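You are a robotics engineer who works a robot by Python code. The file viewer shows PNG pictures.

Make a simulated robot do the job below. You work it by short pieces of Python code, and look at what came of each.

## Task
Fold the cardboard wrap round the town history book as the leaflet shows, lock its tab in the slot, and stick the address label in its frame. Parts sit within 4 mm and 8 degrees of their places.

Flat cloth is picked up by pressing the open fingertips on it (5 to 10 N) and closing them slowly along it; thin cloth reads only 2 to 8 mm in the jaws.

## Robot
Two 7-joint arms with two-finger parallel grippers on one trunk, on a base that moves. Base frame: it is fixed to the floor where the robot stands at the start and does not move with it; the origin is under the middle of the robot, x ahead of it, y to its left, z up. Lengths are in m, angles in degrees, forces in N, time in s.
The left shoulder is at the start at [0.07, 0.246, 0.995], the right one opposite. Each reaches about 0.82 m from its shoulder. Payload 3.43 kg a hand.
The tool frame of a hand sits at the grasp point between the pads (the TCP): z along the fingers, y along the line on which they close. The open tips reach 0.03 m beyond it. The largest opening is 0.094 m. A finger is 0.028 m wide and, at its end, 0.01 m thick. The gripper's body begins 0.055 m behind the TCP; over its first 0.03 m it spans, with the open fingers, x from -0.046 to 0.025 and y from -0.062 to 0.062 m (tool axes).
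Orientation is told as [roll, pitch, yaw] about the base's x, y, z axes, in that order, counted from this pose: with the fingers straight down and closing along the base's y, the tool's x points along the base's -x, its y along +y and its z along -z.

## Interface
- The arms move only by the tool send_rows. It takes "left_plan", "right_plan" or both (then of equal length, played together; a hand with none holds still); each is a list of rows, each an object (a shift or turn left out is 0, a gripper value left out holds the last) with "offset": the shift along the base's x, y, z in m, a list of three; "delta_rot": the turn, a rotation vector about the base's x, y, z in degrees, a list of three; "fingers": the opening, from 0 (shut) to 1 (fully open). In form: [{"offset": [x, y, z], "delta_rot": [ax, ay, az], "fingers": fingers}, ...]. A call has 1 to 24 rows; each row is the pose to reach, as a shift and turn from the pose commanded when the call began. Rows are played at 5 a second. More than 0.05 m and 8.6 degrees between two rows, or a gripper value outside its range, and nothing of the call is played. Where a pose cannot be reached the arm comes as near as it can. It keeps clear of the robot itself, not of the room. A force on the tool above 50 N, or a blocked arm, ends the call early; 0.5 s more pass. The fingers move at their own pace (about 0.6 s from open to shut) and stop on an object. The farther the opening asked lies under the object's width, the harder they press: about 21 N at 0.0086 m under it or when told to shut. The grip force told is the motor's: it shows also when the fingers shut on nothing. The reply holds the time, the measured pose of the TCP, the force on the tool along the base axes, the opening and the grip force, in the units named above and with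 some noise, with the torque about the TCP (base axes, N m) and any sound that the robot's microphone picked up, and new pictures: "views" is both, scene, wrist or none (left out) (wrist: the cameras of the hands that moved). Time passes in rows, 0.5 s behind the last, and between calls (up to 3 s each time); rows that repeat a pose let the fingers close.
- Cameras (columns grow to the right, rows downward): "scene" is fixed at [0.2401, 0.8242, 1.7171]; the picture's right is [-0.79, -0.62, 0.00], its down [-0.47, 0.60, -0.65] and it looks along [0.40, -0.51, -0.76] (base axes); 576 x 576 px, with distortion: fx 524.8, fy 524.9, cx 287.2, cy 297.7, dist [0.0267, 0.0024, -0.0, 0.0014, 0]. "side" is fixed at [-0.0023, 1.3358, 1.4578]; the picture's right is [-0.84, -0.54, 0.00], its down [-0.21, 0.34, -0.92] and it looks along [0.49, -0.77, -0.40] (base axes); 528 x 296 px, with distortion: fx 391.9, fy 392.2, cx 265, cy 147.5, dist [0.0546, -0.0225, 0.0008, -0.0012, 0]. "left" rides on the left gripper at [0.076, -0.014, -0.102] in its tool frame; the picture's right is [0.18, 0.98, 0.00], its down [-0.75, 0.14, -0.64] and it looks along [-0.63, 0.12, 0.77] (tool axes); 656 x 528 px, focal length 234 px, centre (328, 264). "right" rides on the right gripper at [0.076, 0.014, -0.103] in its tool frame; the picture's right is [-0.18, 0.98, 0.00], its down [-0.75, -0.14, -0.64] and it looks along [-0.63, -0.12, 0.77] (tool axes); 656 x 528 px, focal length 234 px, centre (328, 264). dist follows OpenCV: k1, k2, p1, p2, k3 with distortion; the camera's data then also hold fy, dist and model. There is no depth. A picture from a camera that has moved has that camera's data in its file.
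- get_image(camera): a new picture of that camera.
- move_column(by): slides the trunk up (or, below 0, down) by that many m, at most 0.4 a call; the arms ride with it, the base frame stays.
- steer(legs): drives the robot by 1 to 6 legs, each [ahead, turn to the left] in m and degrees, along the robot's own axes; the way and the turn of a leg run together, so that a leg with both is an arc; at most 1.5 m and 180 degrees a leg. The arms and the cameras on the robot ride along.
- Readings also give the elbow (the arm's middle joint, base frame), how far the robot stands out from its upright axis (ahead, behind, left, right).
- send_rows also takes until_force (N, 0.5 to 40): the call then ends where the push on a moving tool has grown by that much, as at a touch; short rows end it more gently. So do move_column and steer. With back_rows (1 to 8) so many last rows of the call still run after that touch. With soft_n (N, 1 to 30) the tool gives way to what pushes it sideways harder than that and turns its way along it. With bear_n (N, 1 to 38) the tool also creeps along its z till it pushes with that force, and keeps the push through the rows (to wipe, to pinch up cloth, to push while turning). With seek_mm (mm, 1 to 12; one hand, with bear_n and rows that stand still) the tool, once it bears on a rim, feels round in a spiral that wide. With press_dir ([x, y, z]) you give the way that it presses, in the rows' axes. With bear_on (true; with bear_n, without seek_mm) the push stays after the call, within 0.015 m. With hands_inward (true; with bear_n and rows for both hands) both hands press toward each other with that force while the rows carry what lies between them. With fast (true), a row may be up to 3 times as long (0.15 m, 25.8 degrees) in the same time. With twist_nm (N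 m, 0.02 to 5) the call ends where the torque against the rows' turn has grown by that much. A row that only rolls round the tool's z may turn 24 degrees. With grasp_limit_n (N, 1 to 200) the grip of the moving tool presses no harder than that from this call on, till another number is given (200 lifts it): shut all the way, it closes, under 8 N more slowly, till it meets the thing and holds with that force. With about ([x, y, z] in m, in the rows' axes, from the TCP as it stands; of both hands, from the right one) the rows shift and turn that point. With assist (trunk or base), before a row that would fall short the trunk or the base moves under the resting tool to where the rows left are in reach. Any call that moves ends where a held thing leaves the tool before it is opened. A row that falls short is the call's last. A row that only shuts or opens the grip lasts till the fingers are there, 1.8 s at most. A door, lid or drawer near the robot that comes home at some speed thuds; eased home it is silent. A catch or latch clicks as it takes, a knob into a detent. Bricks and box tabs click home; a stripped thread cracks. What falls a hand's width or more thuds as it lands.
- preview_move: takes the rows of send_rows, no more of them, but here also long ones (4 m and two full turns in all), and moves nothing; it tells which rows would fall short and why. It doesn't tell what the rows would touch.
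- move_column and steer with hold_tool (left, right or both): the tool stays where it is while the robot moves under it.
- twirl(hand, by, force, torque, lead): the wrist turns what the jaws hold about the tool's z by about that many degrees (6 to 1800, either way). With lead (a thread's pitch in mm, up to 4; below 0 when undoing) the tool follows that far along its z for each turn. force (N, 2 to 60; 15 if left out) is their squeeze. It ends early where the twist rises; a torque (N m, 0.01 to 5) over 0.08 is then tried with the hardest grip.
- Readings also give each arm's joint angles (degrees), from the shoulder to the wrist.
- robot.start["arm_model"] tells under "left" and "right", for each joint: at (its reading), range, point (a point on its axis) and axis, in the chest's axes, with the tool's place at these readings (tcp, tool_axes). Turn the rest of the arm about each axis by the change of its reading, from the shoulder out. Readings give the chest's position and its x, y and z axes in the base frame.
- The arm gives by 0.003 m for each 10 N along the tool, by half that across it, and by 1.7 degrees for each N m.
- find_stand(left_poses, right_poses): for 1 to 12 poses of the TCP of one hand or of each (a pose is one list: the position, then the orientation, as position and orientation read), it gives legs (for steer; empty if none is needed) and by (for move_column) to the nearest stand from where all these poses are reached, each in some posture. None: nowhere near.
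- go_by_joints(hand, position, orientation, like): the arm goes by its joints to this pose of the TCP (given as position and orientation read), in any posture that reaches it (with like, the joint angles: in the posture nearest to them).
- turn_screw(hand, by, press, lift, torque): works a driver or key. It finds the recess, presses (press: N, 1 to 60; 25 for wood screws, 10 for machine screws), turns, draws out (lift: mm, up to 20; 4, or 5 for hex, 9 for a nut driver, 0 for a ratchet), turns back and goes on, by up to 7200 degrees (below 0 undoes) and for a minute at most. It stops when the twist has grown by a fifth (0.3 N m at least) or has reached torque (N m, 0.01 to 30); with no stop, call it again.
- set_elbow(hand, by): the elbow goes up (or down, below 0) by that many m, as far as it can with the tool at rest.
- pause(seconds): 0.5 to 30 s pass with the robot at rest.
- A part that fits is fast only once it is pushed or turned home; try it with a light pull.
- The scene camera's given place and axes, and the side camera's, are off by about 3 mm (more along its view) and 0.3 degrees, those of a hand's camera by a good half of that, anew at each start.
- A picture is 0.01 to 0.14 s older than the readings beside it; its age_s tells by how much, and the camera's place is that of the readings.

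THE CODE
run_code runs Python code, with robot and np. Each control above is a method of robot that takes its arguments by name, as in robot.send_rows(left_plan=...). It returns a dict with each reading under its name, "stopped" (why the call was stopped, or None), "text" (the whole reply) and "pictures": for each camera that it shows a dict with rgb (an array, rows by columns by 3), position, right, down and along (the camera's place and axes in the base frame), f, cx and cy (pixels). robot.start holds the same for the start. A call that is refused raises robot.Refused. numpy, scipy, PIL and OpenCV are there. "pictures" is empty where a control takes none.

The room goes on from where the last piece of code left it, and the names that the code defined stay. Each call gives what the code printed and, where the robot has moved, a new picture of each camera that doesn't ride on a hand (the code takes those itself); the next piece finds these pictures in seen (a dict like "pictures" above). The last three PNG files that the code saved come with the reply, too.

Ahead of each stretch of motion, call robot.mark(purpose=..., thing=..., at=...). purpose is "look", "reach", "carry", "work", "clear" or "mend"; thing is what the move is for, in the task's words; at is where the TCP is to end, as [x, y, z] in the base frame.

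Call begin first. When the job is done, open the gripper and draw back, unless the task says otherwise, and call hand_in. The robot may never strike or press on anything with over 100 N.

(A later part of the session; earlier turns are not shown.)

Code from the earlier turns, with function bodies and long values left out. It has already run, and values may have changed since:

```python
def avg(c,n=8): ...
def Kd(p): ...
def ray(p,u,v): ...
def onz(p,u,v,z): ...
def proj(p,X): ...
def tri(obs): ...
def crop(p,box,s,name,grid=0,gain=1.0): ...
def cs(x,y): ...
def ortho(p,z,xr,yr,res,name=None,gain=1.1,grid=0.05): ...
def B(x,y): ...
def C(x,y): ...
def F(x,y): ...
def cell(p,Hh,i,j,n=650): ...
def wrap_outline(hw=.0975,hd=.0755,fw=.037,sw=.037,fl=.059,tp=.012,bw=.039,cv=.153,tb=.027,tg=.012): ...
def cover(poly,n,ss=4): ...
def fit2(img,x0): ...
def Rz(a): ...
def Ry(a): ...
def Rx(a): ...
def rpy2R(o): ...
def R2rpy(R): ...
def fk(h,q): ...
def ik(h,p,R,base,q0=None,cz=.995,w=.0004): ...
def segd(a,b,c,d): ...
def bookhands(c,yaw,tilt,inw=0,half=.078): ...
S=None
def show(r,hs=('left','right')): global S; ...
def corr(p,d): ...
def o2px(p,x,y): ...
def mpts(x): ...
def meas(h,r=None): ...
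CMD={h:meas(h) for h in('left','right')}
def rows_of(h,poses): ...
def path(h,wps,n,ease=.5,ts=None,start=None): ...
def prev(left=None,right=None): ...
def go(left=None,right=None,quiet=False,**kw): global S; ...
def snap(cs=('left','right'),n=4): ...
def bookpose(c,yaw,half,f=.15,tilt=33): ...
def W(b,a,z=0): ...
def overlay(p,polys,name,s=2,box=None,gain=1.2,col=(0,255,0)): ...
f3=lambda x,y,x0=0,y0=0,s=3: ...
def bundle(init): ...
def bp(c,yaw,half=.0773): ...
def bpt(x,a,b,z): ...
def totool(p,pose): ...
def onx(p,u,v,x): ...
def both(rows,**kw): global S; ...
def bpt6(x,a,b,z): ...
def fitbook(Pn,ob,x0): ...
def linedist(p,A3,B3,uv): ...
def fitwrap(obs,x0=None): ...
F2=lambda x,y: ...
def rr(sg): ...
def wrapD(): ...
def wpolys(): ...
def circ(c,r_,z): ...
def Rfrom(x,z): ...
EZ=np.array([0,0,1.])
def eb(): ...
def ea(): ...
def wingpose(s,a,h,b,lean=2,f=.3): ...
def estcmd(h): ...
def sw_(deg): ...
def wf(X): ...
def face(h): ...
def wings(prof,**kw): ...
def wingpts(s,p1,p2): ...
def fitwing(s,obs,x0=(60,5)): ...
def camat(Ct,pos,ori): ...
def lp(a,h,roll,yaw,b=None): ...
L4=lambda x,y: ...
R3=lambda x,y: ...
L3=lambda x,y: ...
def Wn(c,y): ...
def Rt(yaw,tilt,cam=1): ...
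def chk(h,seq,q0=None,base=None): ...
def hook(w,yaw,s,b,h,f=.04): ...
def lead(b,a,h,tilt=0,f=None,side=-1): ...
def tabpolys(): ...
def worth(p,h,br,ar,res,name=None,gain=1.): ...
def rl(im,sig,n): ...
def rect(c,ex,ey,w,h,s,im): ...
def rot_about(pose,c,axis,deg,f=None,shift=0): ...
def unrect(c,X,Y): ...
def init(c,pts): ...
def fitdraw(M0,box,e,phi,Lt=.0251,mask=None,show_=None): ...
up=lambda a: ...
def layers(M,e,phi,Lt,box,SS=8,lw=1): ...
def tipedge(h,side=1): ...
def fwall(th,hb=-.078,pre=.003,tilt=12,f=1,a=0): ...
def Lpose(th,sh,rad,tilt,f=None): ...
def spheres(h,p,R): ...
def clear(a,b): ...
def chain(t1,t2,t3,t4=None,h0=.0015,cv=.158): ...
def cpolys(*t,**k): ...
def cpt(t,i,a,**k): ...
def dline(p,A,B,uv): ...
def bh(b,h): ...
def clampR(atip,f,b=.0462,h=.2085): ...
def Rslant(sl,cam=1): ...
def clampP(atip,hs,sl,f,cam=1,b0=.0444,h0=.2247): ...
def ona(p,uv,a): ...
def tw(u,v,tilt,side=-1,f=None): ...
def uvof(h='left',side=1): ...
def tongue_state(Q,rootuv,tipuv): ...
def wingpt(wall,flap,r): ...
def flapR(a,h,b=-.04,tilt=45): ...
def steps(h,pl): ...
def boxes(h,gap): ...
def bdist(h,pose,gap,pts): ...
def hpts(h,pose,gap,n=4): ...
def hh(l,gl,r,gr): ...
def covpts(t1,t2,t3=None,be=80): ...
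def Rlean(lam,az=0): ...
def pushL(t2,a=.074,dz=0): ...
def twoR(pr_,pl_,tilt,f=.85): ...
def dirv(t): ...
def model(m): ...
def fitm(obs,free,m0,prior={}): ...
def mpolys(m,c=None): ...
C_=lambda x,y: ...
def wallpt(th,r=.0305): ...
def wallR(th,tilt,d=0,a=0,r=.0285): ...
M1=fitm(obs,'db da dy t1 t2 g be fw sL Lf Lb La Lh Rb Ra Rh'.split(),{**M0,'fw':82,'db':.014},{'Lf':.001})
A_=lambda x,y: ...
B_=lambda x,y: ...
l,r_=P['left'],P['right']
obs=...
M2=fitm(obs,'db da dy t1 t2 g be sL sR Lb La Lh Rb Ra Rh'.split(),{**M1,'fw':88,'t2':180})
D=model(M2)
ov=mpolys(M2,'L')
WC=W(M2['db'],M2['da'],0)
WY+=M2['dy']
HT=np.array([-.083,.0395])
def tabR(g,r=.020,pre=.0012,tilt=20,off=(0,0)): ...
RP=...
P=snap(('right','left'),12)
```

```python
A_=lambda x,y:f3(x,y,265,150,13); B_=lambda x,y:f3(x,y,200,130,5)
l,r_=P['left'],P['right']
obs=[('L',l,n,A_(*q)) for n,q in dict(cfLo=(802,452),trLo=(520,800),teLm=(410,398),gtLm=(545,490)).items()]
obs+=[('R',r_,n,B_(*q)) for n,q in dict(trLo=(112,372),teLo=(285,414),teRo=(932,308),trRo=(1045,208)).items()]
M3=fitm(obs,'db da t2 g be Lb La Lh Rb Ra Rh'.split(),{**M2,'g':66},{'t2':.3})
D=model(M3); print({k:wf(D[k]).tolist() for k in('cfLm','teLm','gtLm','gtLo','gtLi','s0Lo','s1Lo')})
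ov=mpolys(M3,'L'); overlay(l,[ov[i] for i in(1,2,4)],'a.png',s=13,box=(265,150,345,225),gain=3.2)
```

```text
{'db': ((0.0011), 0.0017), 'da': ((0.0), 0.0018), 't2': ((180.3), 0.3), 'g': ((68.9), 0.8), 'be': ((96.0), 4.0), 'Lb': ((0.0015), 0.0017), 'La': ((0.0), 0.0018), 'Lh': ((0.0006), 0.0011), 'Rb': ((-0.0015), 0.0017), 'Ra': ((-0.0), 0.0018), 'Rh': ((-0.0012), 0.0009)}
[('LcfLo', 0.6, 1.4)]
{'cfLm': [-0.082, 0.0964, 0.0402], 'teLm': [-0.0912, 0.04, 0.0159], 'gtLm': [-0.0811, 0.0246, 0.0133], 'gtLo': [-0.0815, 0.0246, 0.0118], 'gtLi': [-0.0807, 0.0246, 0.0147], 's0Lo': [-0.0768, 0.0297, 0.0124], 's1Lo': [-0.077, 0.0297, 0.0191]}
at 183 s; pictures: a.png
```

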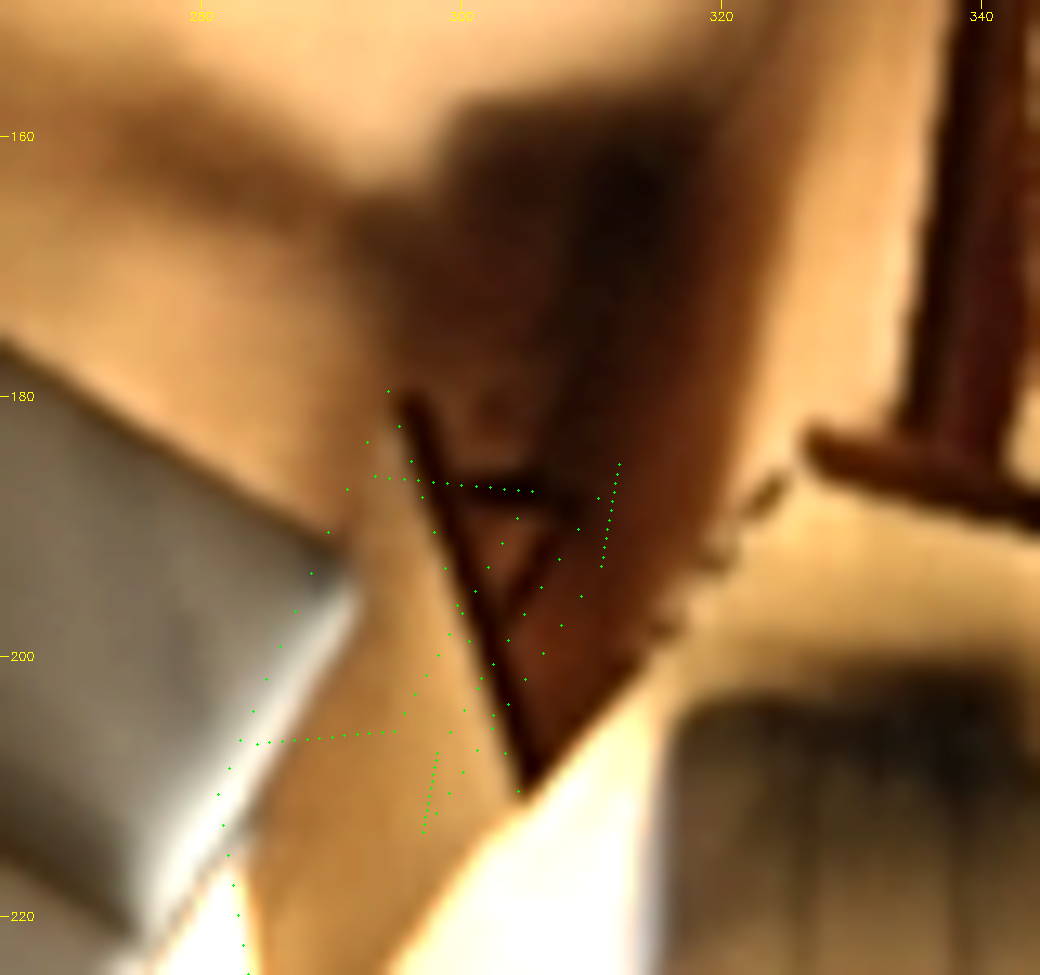

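```python
import inspect
P=snap(('left','right'),8)
crop(P['left'],(265,150,345,225),11,'a.png',grid=10,gain=3)
crop(P['left'],(150,50,500,400),3,'b.png',grid=50,gain=1.8)
crop(P['right'],(150,50,500,400),3,'c.png',grid=50,gain=1.5)
print(WC,WY,HT,M3)
```

```text
[ 0.63655952 -0.01487432  0.8       ] 4.693218537146407 [-0.083   0.0395] {'db': np.float64(0.001133352990915859), 'da': np.float64(2.4439205467588565e-05), 'dy': 0, 't1': np.float64(91.09918732059636), 't2': np.float64(180.3278543784038), 'g': np.float64(68.90943533027124), 'be': np.float64(96.03022841888459), 'fw': 88, 'sL': np.float64(83.81225266735969), 'sR': np.float64(86.87817016005607), 'cv': np.float64(0.15846630008140156), 'bw': np.float64(0.0395703933040282), 'tb': np.float64(0.02591490821750073), 'tg': np.float64(0.010483629384341145), 'Lf': np.float64(0.038940459559242746), 'hd': np.float64(0.07604104605007679), 'sw': np.float64(0.03621928442101582), 'hw': np.float64(0.09635112839664849), 's0': 0.011, 's1': 0.0177, 'Lb': np.float64(0.0014668423421167463), 'La': np.float64(4.108658403106588e-05), 'Lh': np.float64(0.0005912820062674202), 'Rb': np.float64(-0.001466960611424267), 'Ra': np.float64(-4.120204427548728e-05), 'Rh': np.float64(-0.0011581385884936808)}
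at 183 s; pictures: a.png, b.png, c.png
```

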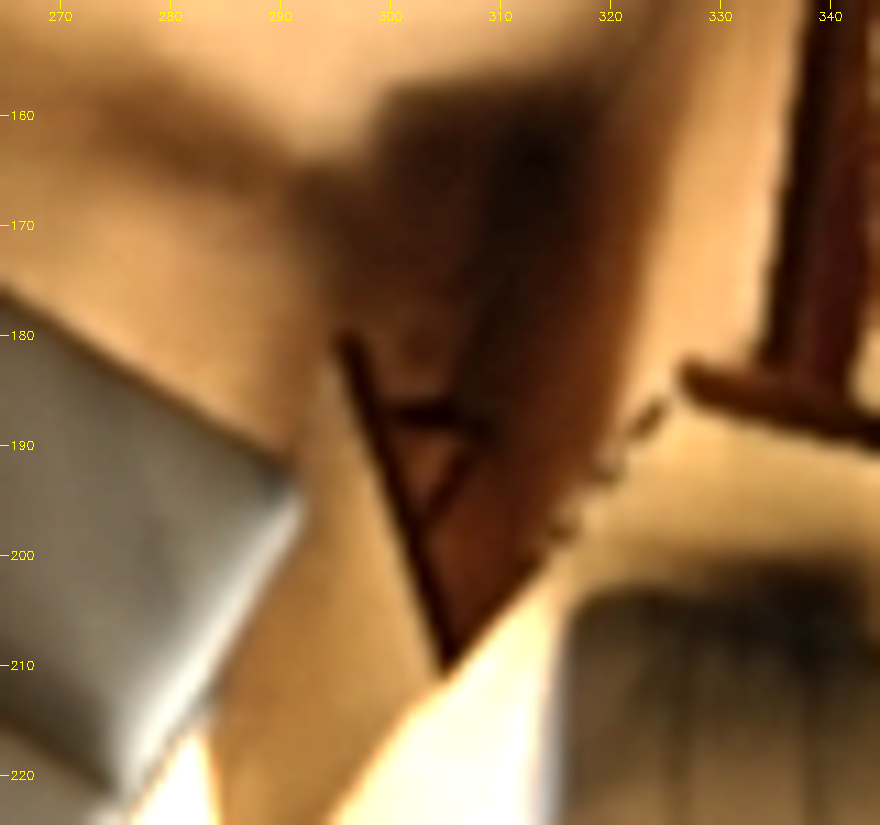

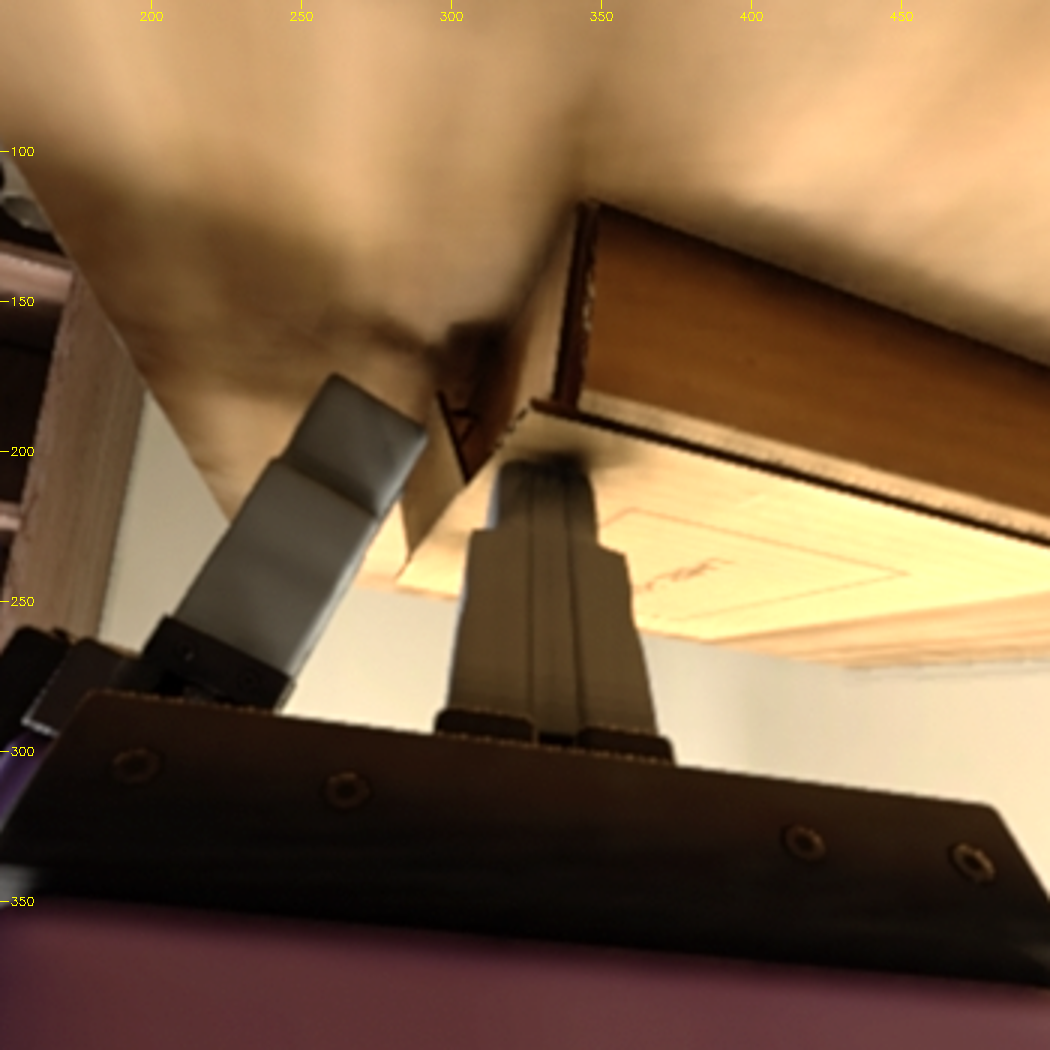

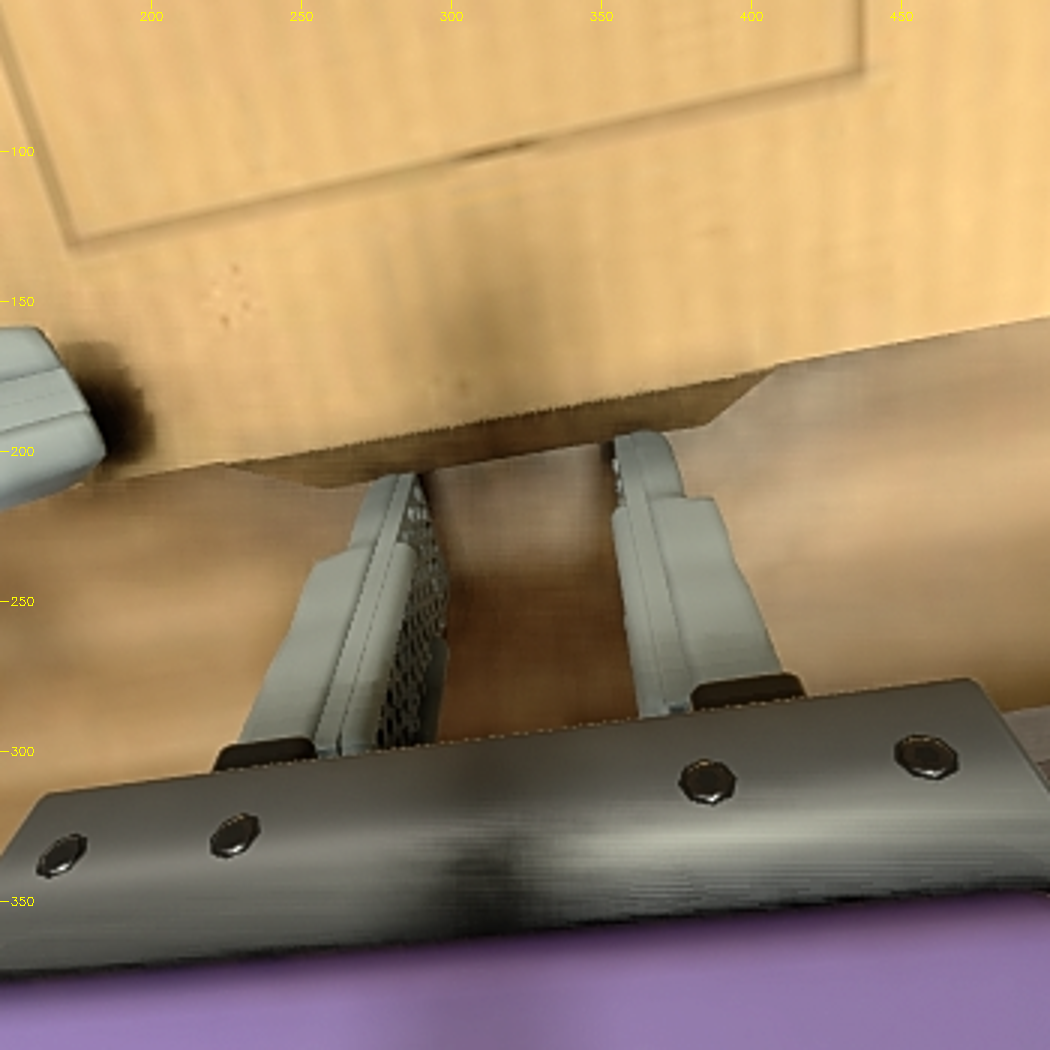

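```python
wps=[tabR(g,pre=.002,off=np.array((0,dh))) for g,dh in((70,.0007),(74,.0014),(78,.002),(81,.002))]
robot.mark(purpose='work',thing='tab',at=[float(v) for v in wps[-1][0]])
r=go(right=wps,until_force=8)
print(r['text'][-300:]); print(tipedge('right',1), tipedge('left',-1))
P=snap(('left','right'),8)
crop(P['left'],(265,150,345,225),11,'a.png',grid=10,gain=3)
crop(P['right'],(150,50,500,400),3,'c.png',grid=50,gain=1.5)
```

```text
t 184.3 stopped: None base [0.1752, -0.1655, -2.5] chest z 0.9946
right [0.5265, -0.0228, 0.8445] [0.3, 19.8, -174.9] F [-5.3, 0.6, -0.7] M [0.02, 0.08, -0.05] gap 0.0389 0.0 q [114.8, -8.2, 80.1, 100.6, -60.6, -91.2, -51.8]
  > right joints allow a turn about the tool's z of: [130.0, -130.0]
ut the tool's z of: [130.0, -130.0]
trunk travel left (down, up): [-0.575, 0.265]
robot x, y, heading: [0.1752, -0.1655, -2.5]
stands out: [0.407, 0.272, 0.601, 0.309]
chest position: [0.1769, -0.1617, 0.9946]
chest axes: [[0.9992, -0.0408, 0.0009], [0.0408, 0.9992, 0.0004], [-0.0009, -0.0004, 1.0]]
[-0.087   0.0011  0.021 ] [-0.0697  0.0587  0.0604]
at 184 s; pictures: scene, side, a.png, c.png
```

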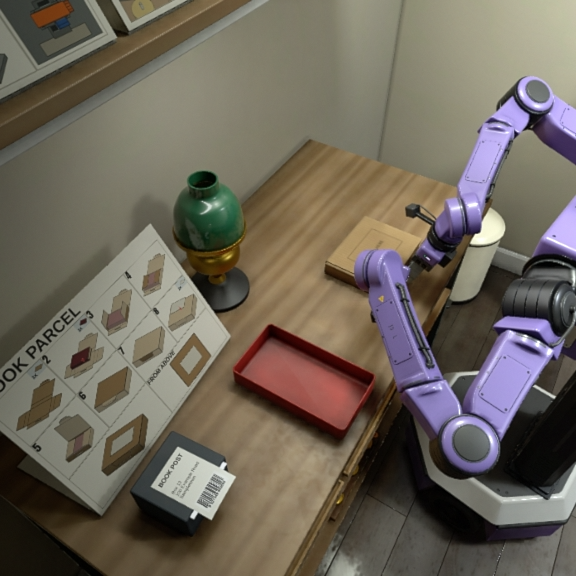

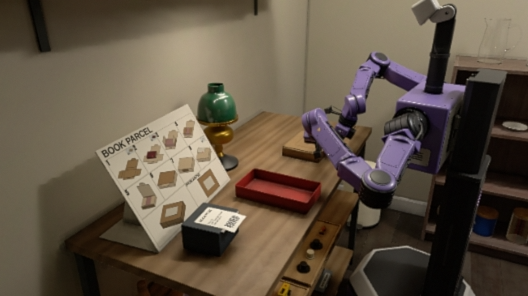

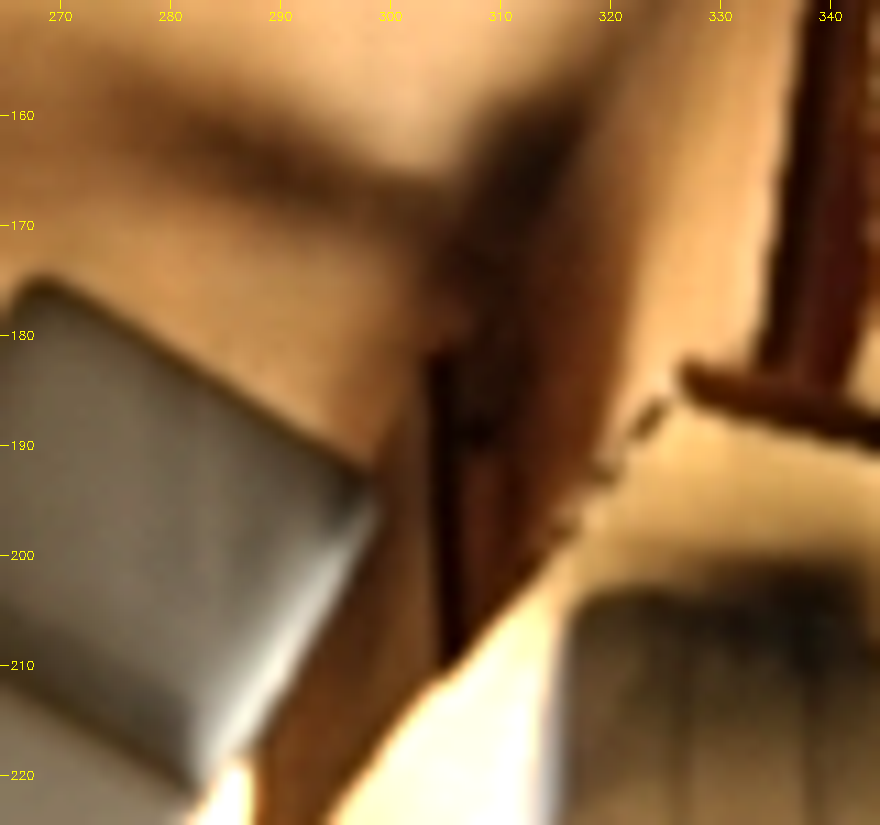

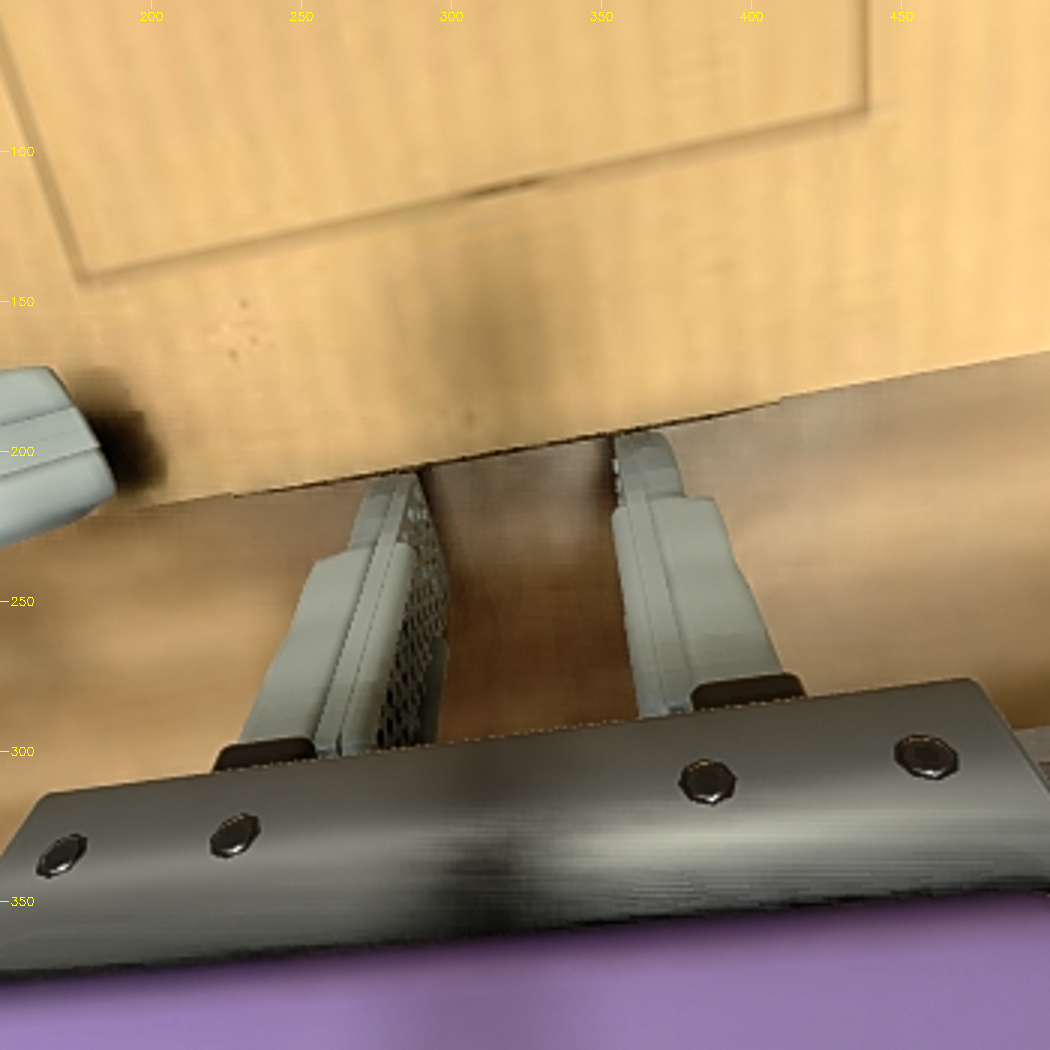

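```python
wps=[tabR(g,pre=.002,off=np.array((0,dh))) for g,dh in((84,.002),(87,.002),(90,.002),(93,.002))]
robot.mark(purpose='work',thing='tab',at=[float(v) for v in wps[-1][0]])
r=go(right=wps,until_force=8)
print(r['text']); print(tipedge('right',1), tipedge('left',-1))
P=snap(('left','right'),8)
crop(P['left'],(265,150,345,225),11,'a.png',grid=10,gain=3)
crop(P['right'],(150,50,500,400),3,'c.png',grid=50,gain=1.5)
```

```text
t 185.7 stopped: None base [0.1752, -0.1655, -2.5] chest z 0.9949
right [0.5298, -0.0232, 0.8439] [0.3, 19.7, -174.6] F [-6.0, -0.6, 0.4] M [-0.06, 0.11, 0.06] gap 0.0389 0.1 q [113.5, -7.9, 80.5, 100.2, -61.1, -92.3, -52.1]
  > right joints allow a turn about the tool's z of: [130.0, -130.0]
  > heard: click, click
t: 185.7
left_position: [0.5545, 0.0677, 0.8725]
left_orientation: [0.6, -43.8, -75.2]
left_ft_force: [4.4, -1.3, 7.8]
left_still pressing with: 8
left_moment: [-0.11, -0.15, 0.06]
left_finger_gap: 0.0
left_gripper_force: 15.8
left_joint angles: [146.9, 109.3, 41.8, 137.2, -45.0, -84.7, -14.1]
left_elbow: [0.242, 0.3641, 0.9193]
right_position: [0.5298, -0.0232, 0.8439]
right_orientation: [0.3, 19.7, -174.6]
right_ft_force: [-6.0, -0.6, 0.4]
right_moment: [-0.06, 0.11, 0.06]
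right_finger_gap: 0.0389
right_gripper_force: 0.1
right_joint angles: [113.5, -7.9, 80.5, 100.2, -61.1, -92.3, -52.1]
right_elbow: [0.501, -0.3522, 1.1021]
right joints allow a turn about the tool's z of: [130.0, -130.0]
trunk travel left (down, up): [-0.575, 0.265]
robot x, y, heading: [0.1752, -0.1655, -2.5]
stands out: [0.409, 0.272, 0.601, 0.309]
chest position: [0.177, -0.1617, 0.9949]
chest axes: [[0.9992, -0.0408, 0.0008], [0.0408, 0.9992, 0.0004], [-0.0008, -0.0003, 1.0]]
heard: click, click
[-0.0838  0.0006  0.0204] [-0.0693  0.0587  0.0605]
at 186 s; pictures: scene, side, a.png, c.png
```

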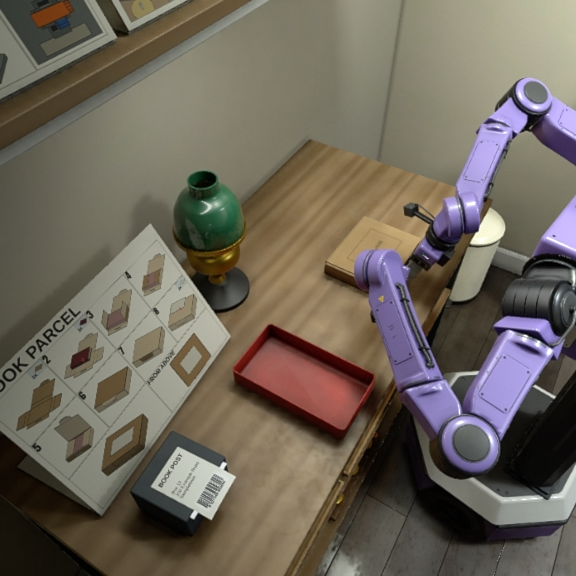

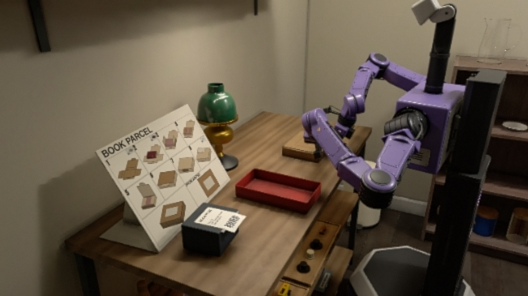

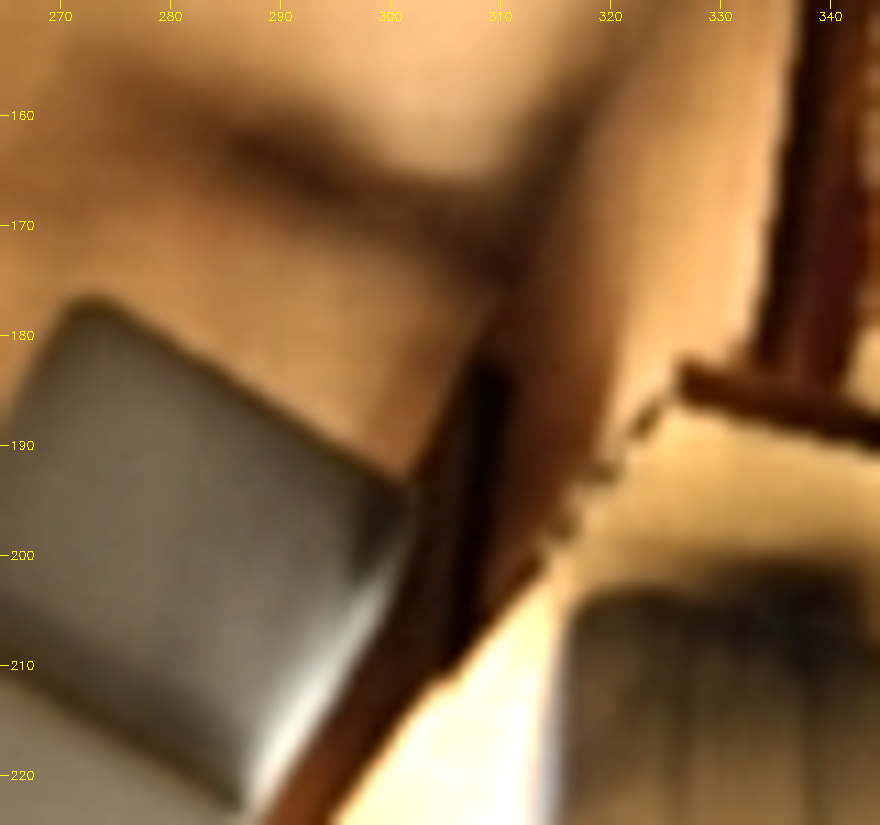

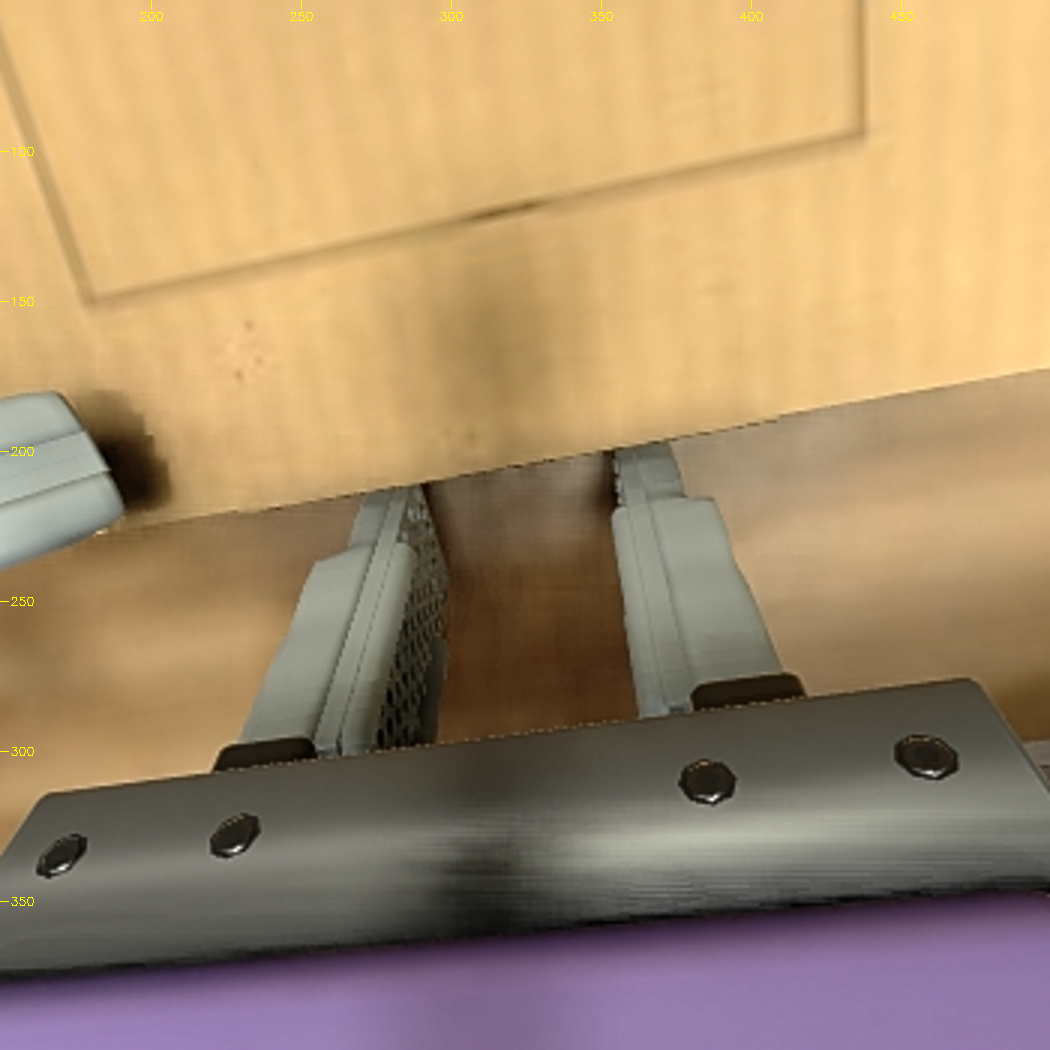

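```python
wps=[tabR(g,pre=.002,off=np.array((0,dh))) for g,dh in((96.5,.002),(100,.002))]
robot.mark(purpose='work',thing='tab',at=[float(v) for v in wps[-1][0]])
r=go(right=wps,until_force=4)
print(tipedge('right',1), tipedge('left',-1), r['left_ft_force'])
P=snap(('left','right'),8)
crop(P['left'],(265,150,345,225),11,'a.png',grid=10,gain=3)
```

```text
t 186.4 stopped: None base [0.1752, -0.1655, -2.5] chest z 0.9949
right [0.5328, -0.0222, 0.8448] [0.3, 19.7, -174.5] F [-7.2, -1.6, -0.4] M [-0.01, 0.15, 0.15] gap 0.0389 0.1 q [113.3, -7.8, 80.5, 99.9, -61.2, -92.3, -52.7]
  > right joints allow a turn about the tool's z of: [130.0, -130.0]
[-0.0807  0.0014  0.0213] [-0.0689  0.0568  0.0615] [5.6, 1.0, 8.2]
at 186 s; pictures: scene, side, a.png
```

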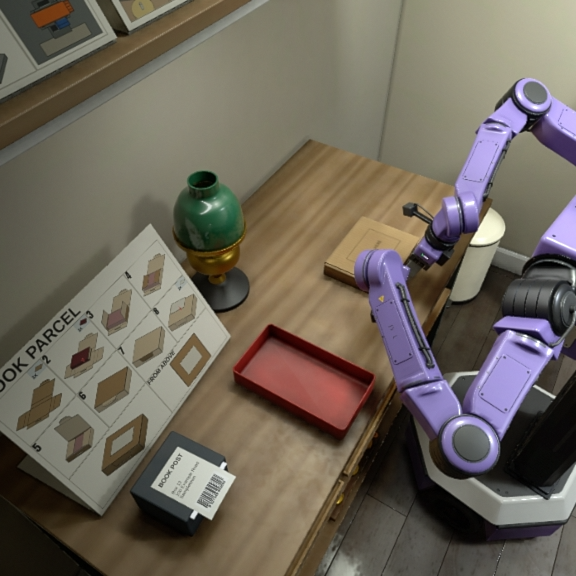

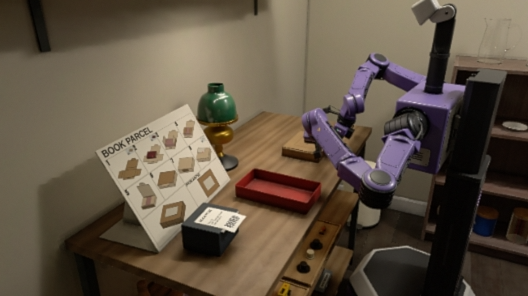

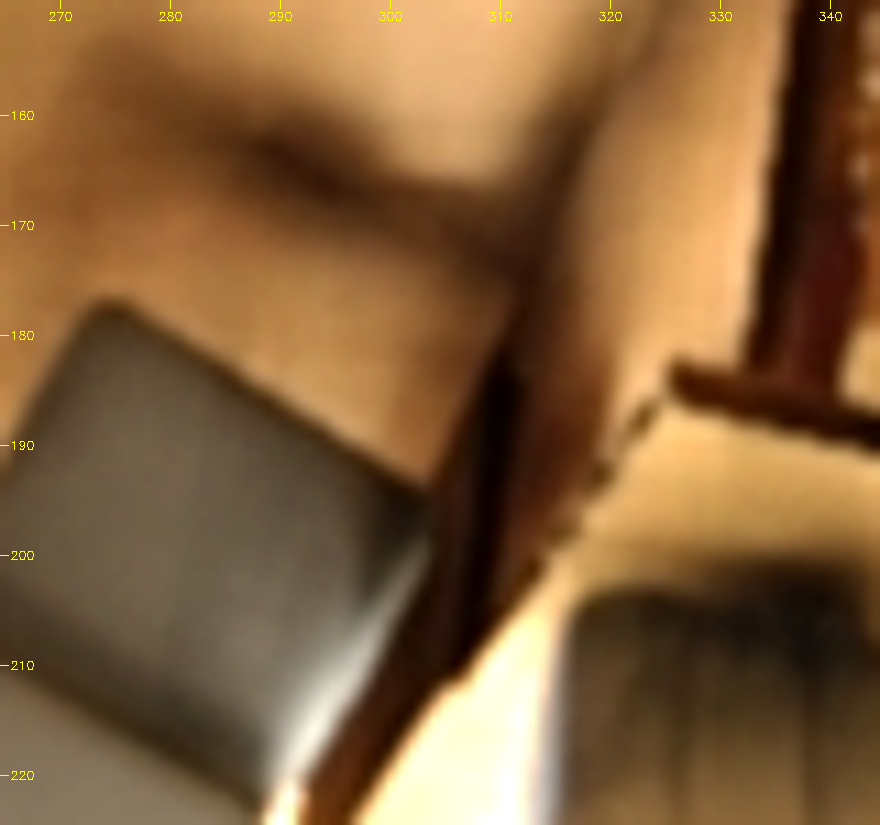

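```python
p,R=CMD['right']
tgt=p-eb()*.022
robot.mark(purpose='clear',thing='tab',at=[float(v) for v in tgt])
r=go(right=path('right',[(tgt,R,None)],5,ease=.8))
print(tipedge('right',1), tipedge('left',-1), r['left_ft_force'])
P=snap(('left','right'),8)
crop(P['left'],(265,150,345,225),11,'a.png',grid=10,gain=3)
crop(P['right'],(150,50,500,400),3,'c.png',grid=50,gain=1.5)
```

```text
t 187.9 stopped: None base [0.1752, -0.1655, -2.5] chest z 0.9949
right [0.5161, -0.0245, 0.8453] [0.3, 20.1, -174.9] F [0.0, -0.3, -0.3] M [0.01, 0.02, 0.02] gap 0.0389 0.1 q [115.3, -8.3, 80.7, 102.6, -60.5, -91.7, -49.4]
  > right joints allow a turn about the tool's z of: [120.0, -140.0]
[-0.0974  0.0003  0.0219] [-0.0691  0.0567  0.0615] [3.3, 0.6, 8.8]
at 188 s; pictures: scene, side, a.png, c.png
```

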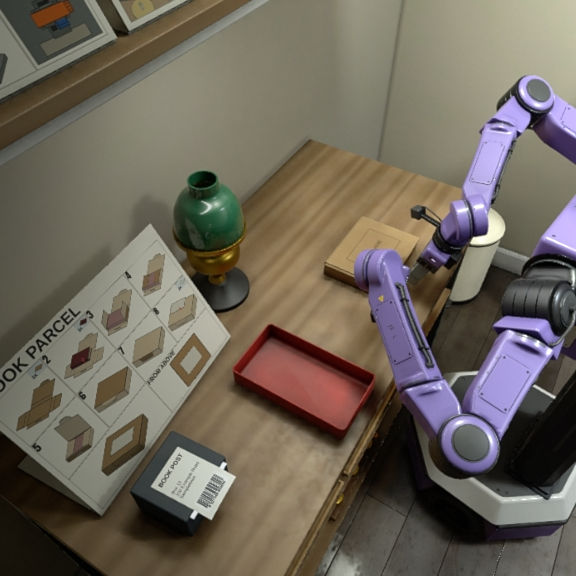

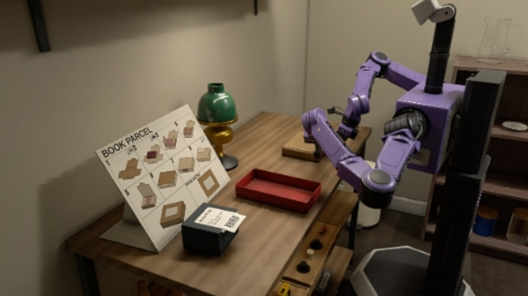

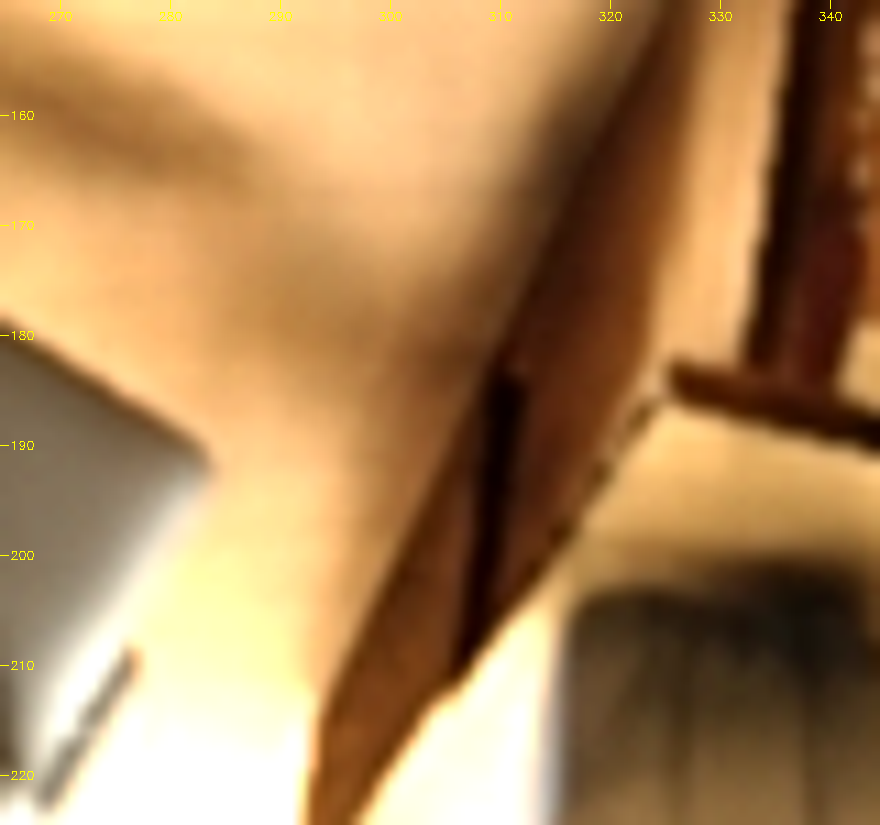

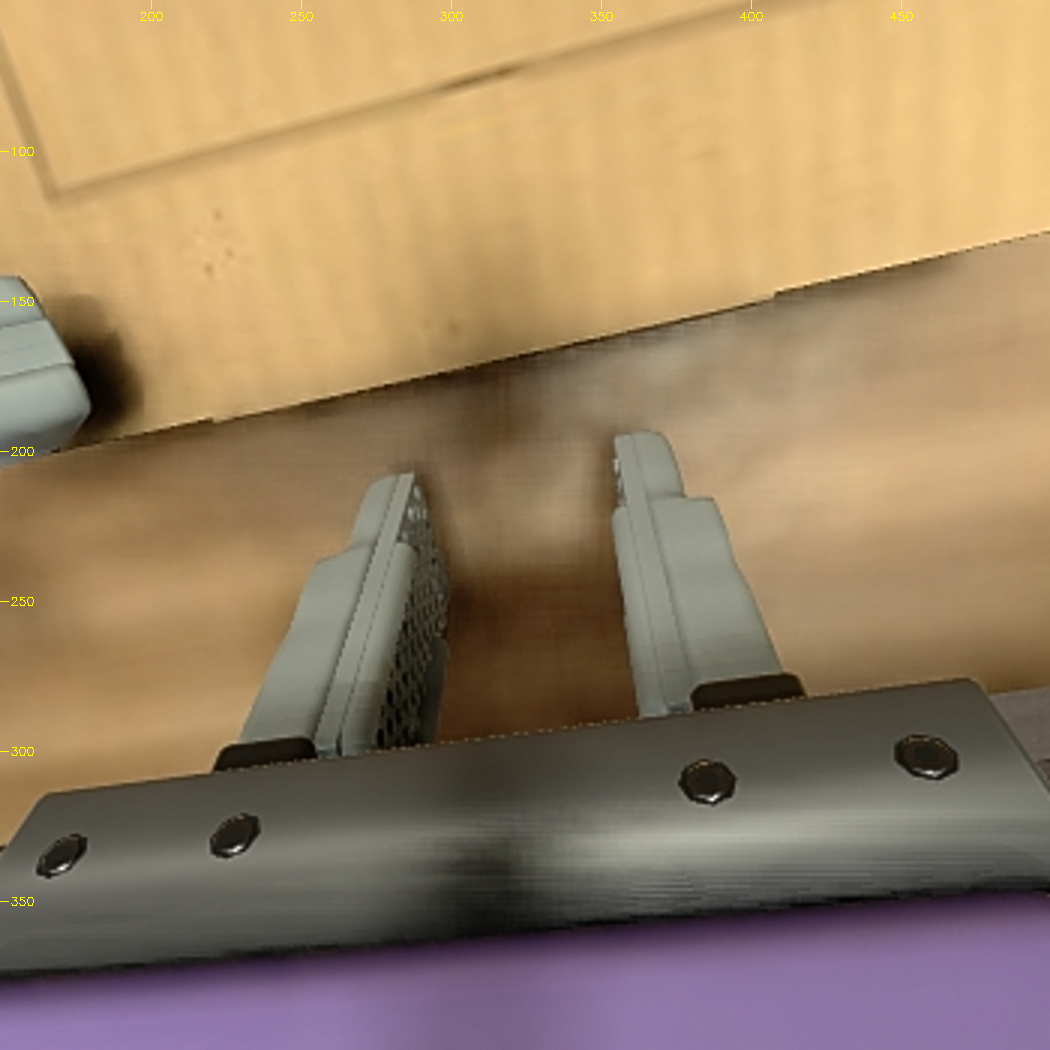

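```python
CMD['left']=meas('left')
p,R=CMD['left']
w1=p+EZ*.006+ea()*.001; tgt=p+EZ*.028+ea()*.035
robot.mark(purpose='clear',thing='cardboard wrap',at=[float(v) for v in tgt])
r=go(left=path('left',[(w1,R,None),(tgt,R,None)],7,ease=.7,ts=[.35,1]))
print(r['text'][-200:])
P=snap(('left','right','scene','side'),8)
crop(P['left'],(200,100,500,350),4,'a.png',grid=20,gain=1.8)
crop(P['right'],(0,0,656,400),2,'c.png',grid=50,gain=1.3)
crop(P['scene'],(300,190,460,320),7,'b.png',grid=20,gain=1.5)
```

```text
t 189.7 stopped: None base [0.1752, -0.1655, -2.5] chest z 0.9949
left [0.5509, 0.1007, 0.899] [0.1, -43.5, -74.9] F [0.4, -0.8, 0.8] M [0.04, 0.0, -0.01] gap 0.0 16.7 q [146.1, 112.0, 49.9, 134.2, -36.0, -95.3, -12.2]
  > left joints allow a turn about the tool's z of: [170.0, -190.0]
g: [0.1752, -0.1655, -2.5]
stands out: [0.403, 0.272, 0.596, 0.309]
chest position: [0.1778, -0.1612, 0.9949]
chest axes: [[0.9992, -0.0408, -0.0001], [0.0408, 0.9992, -0.0002], [0.0001, 0.0002, 1.0]]
at 190 s; pictures: scene, side, a.png, c.png, b.png
```

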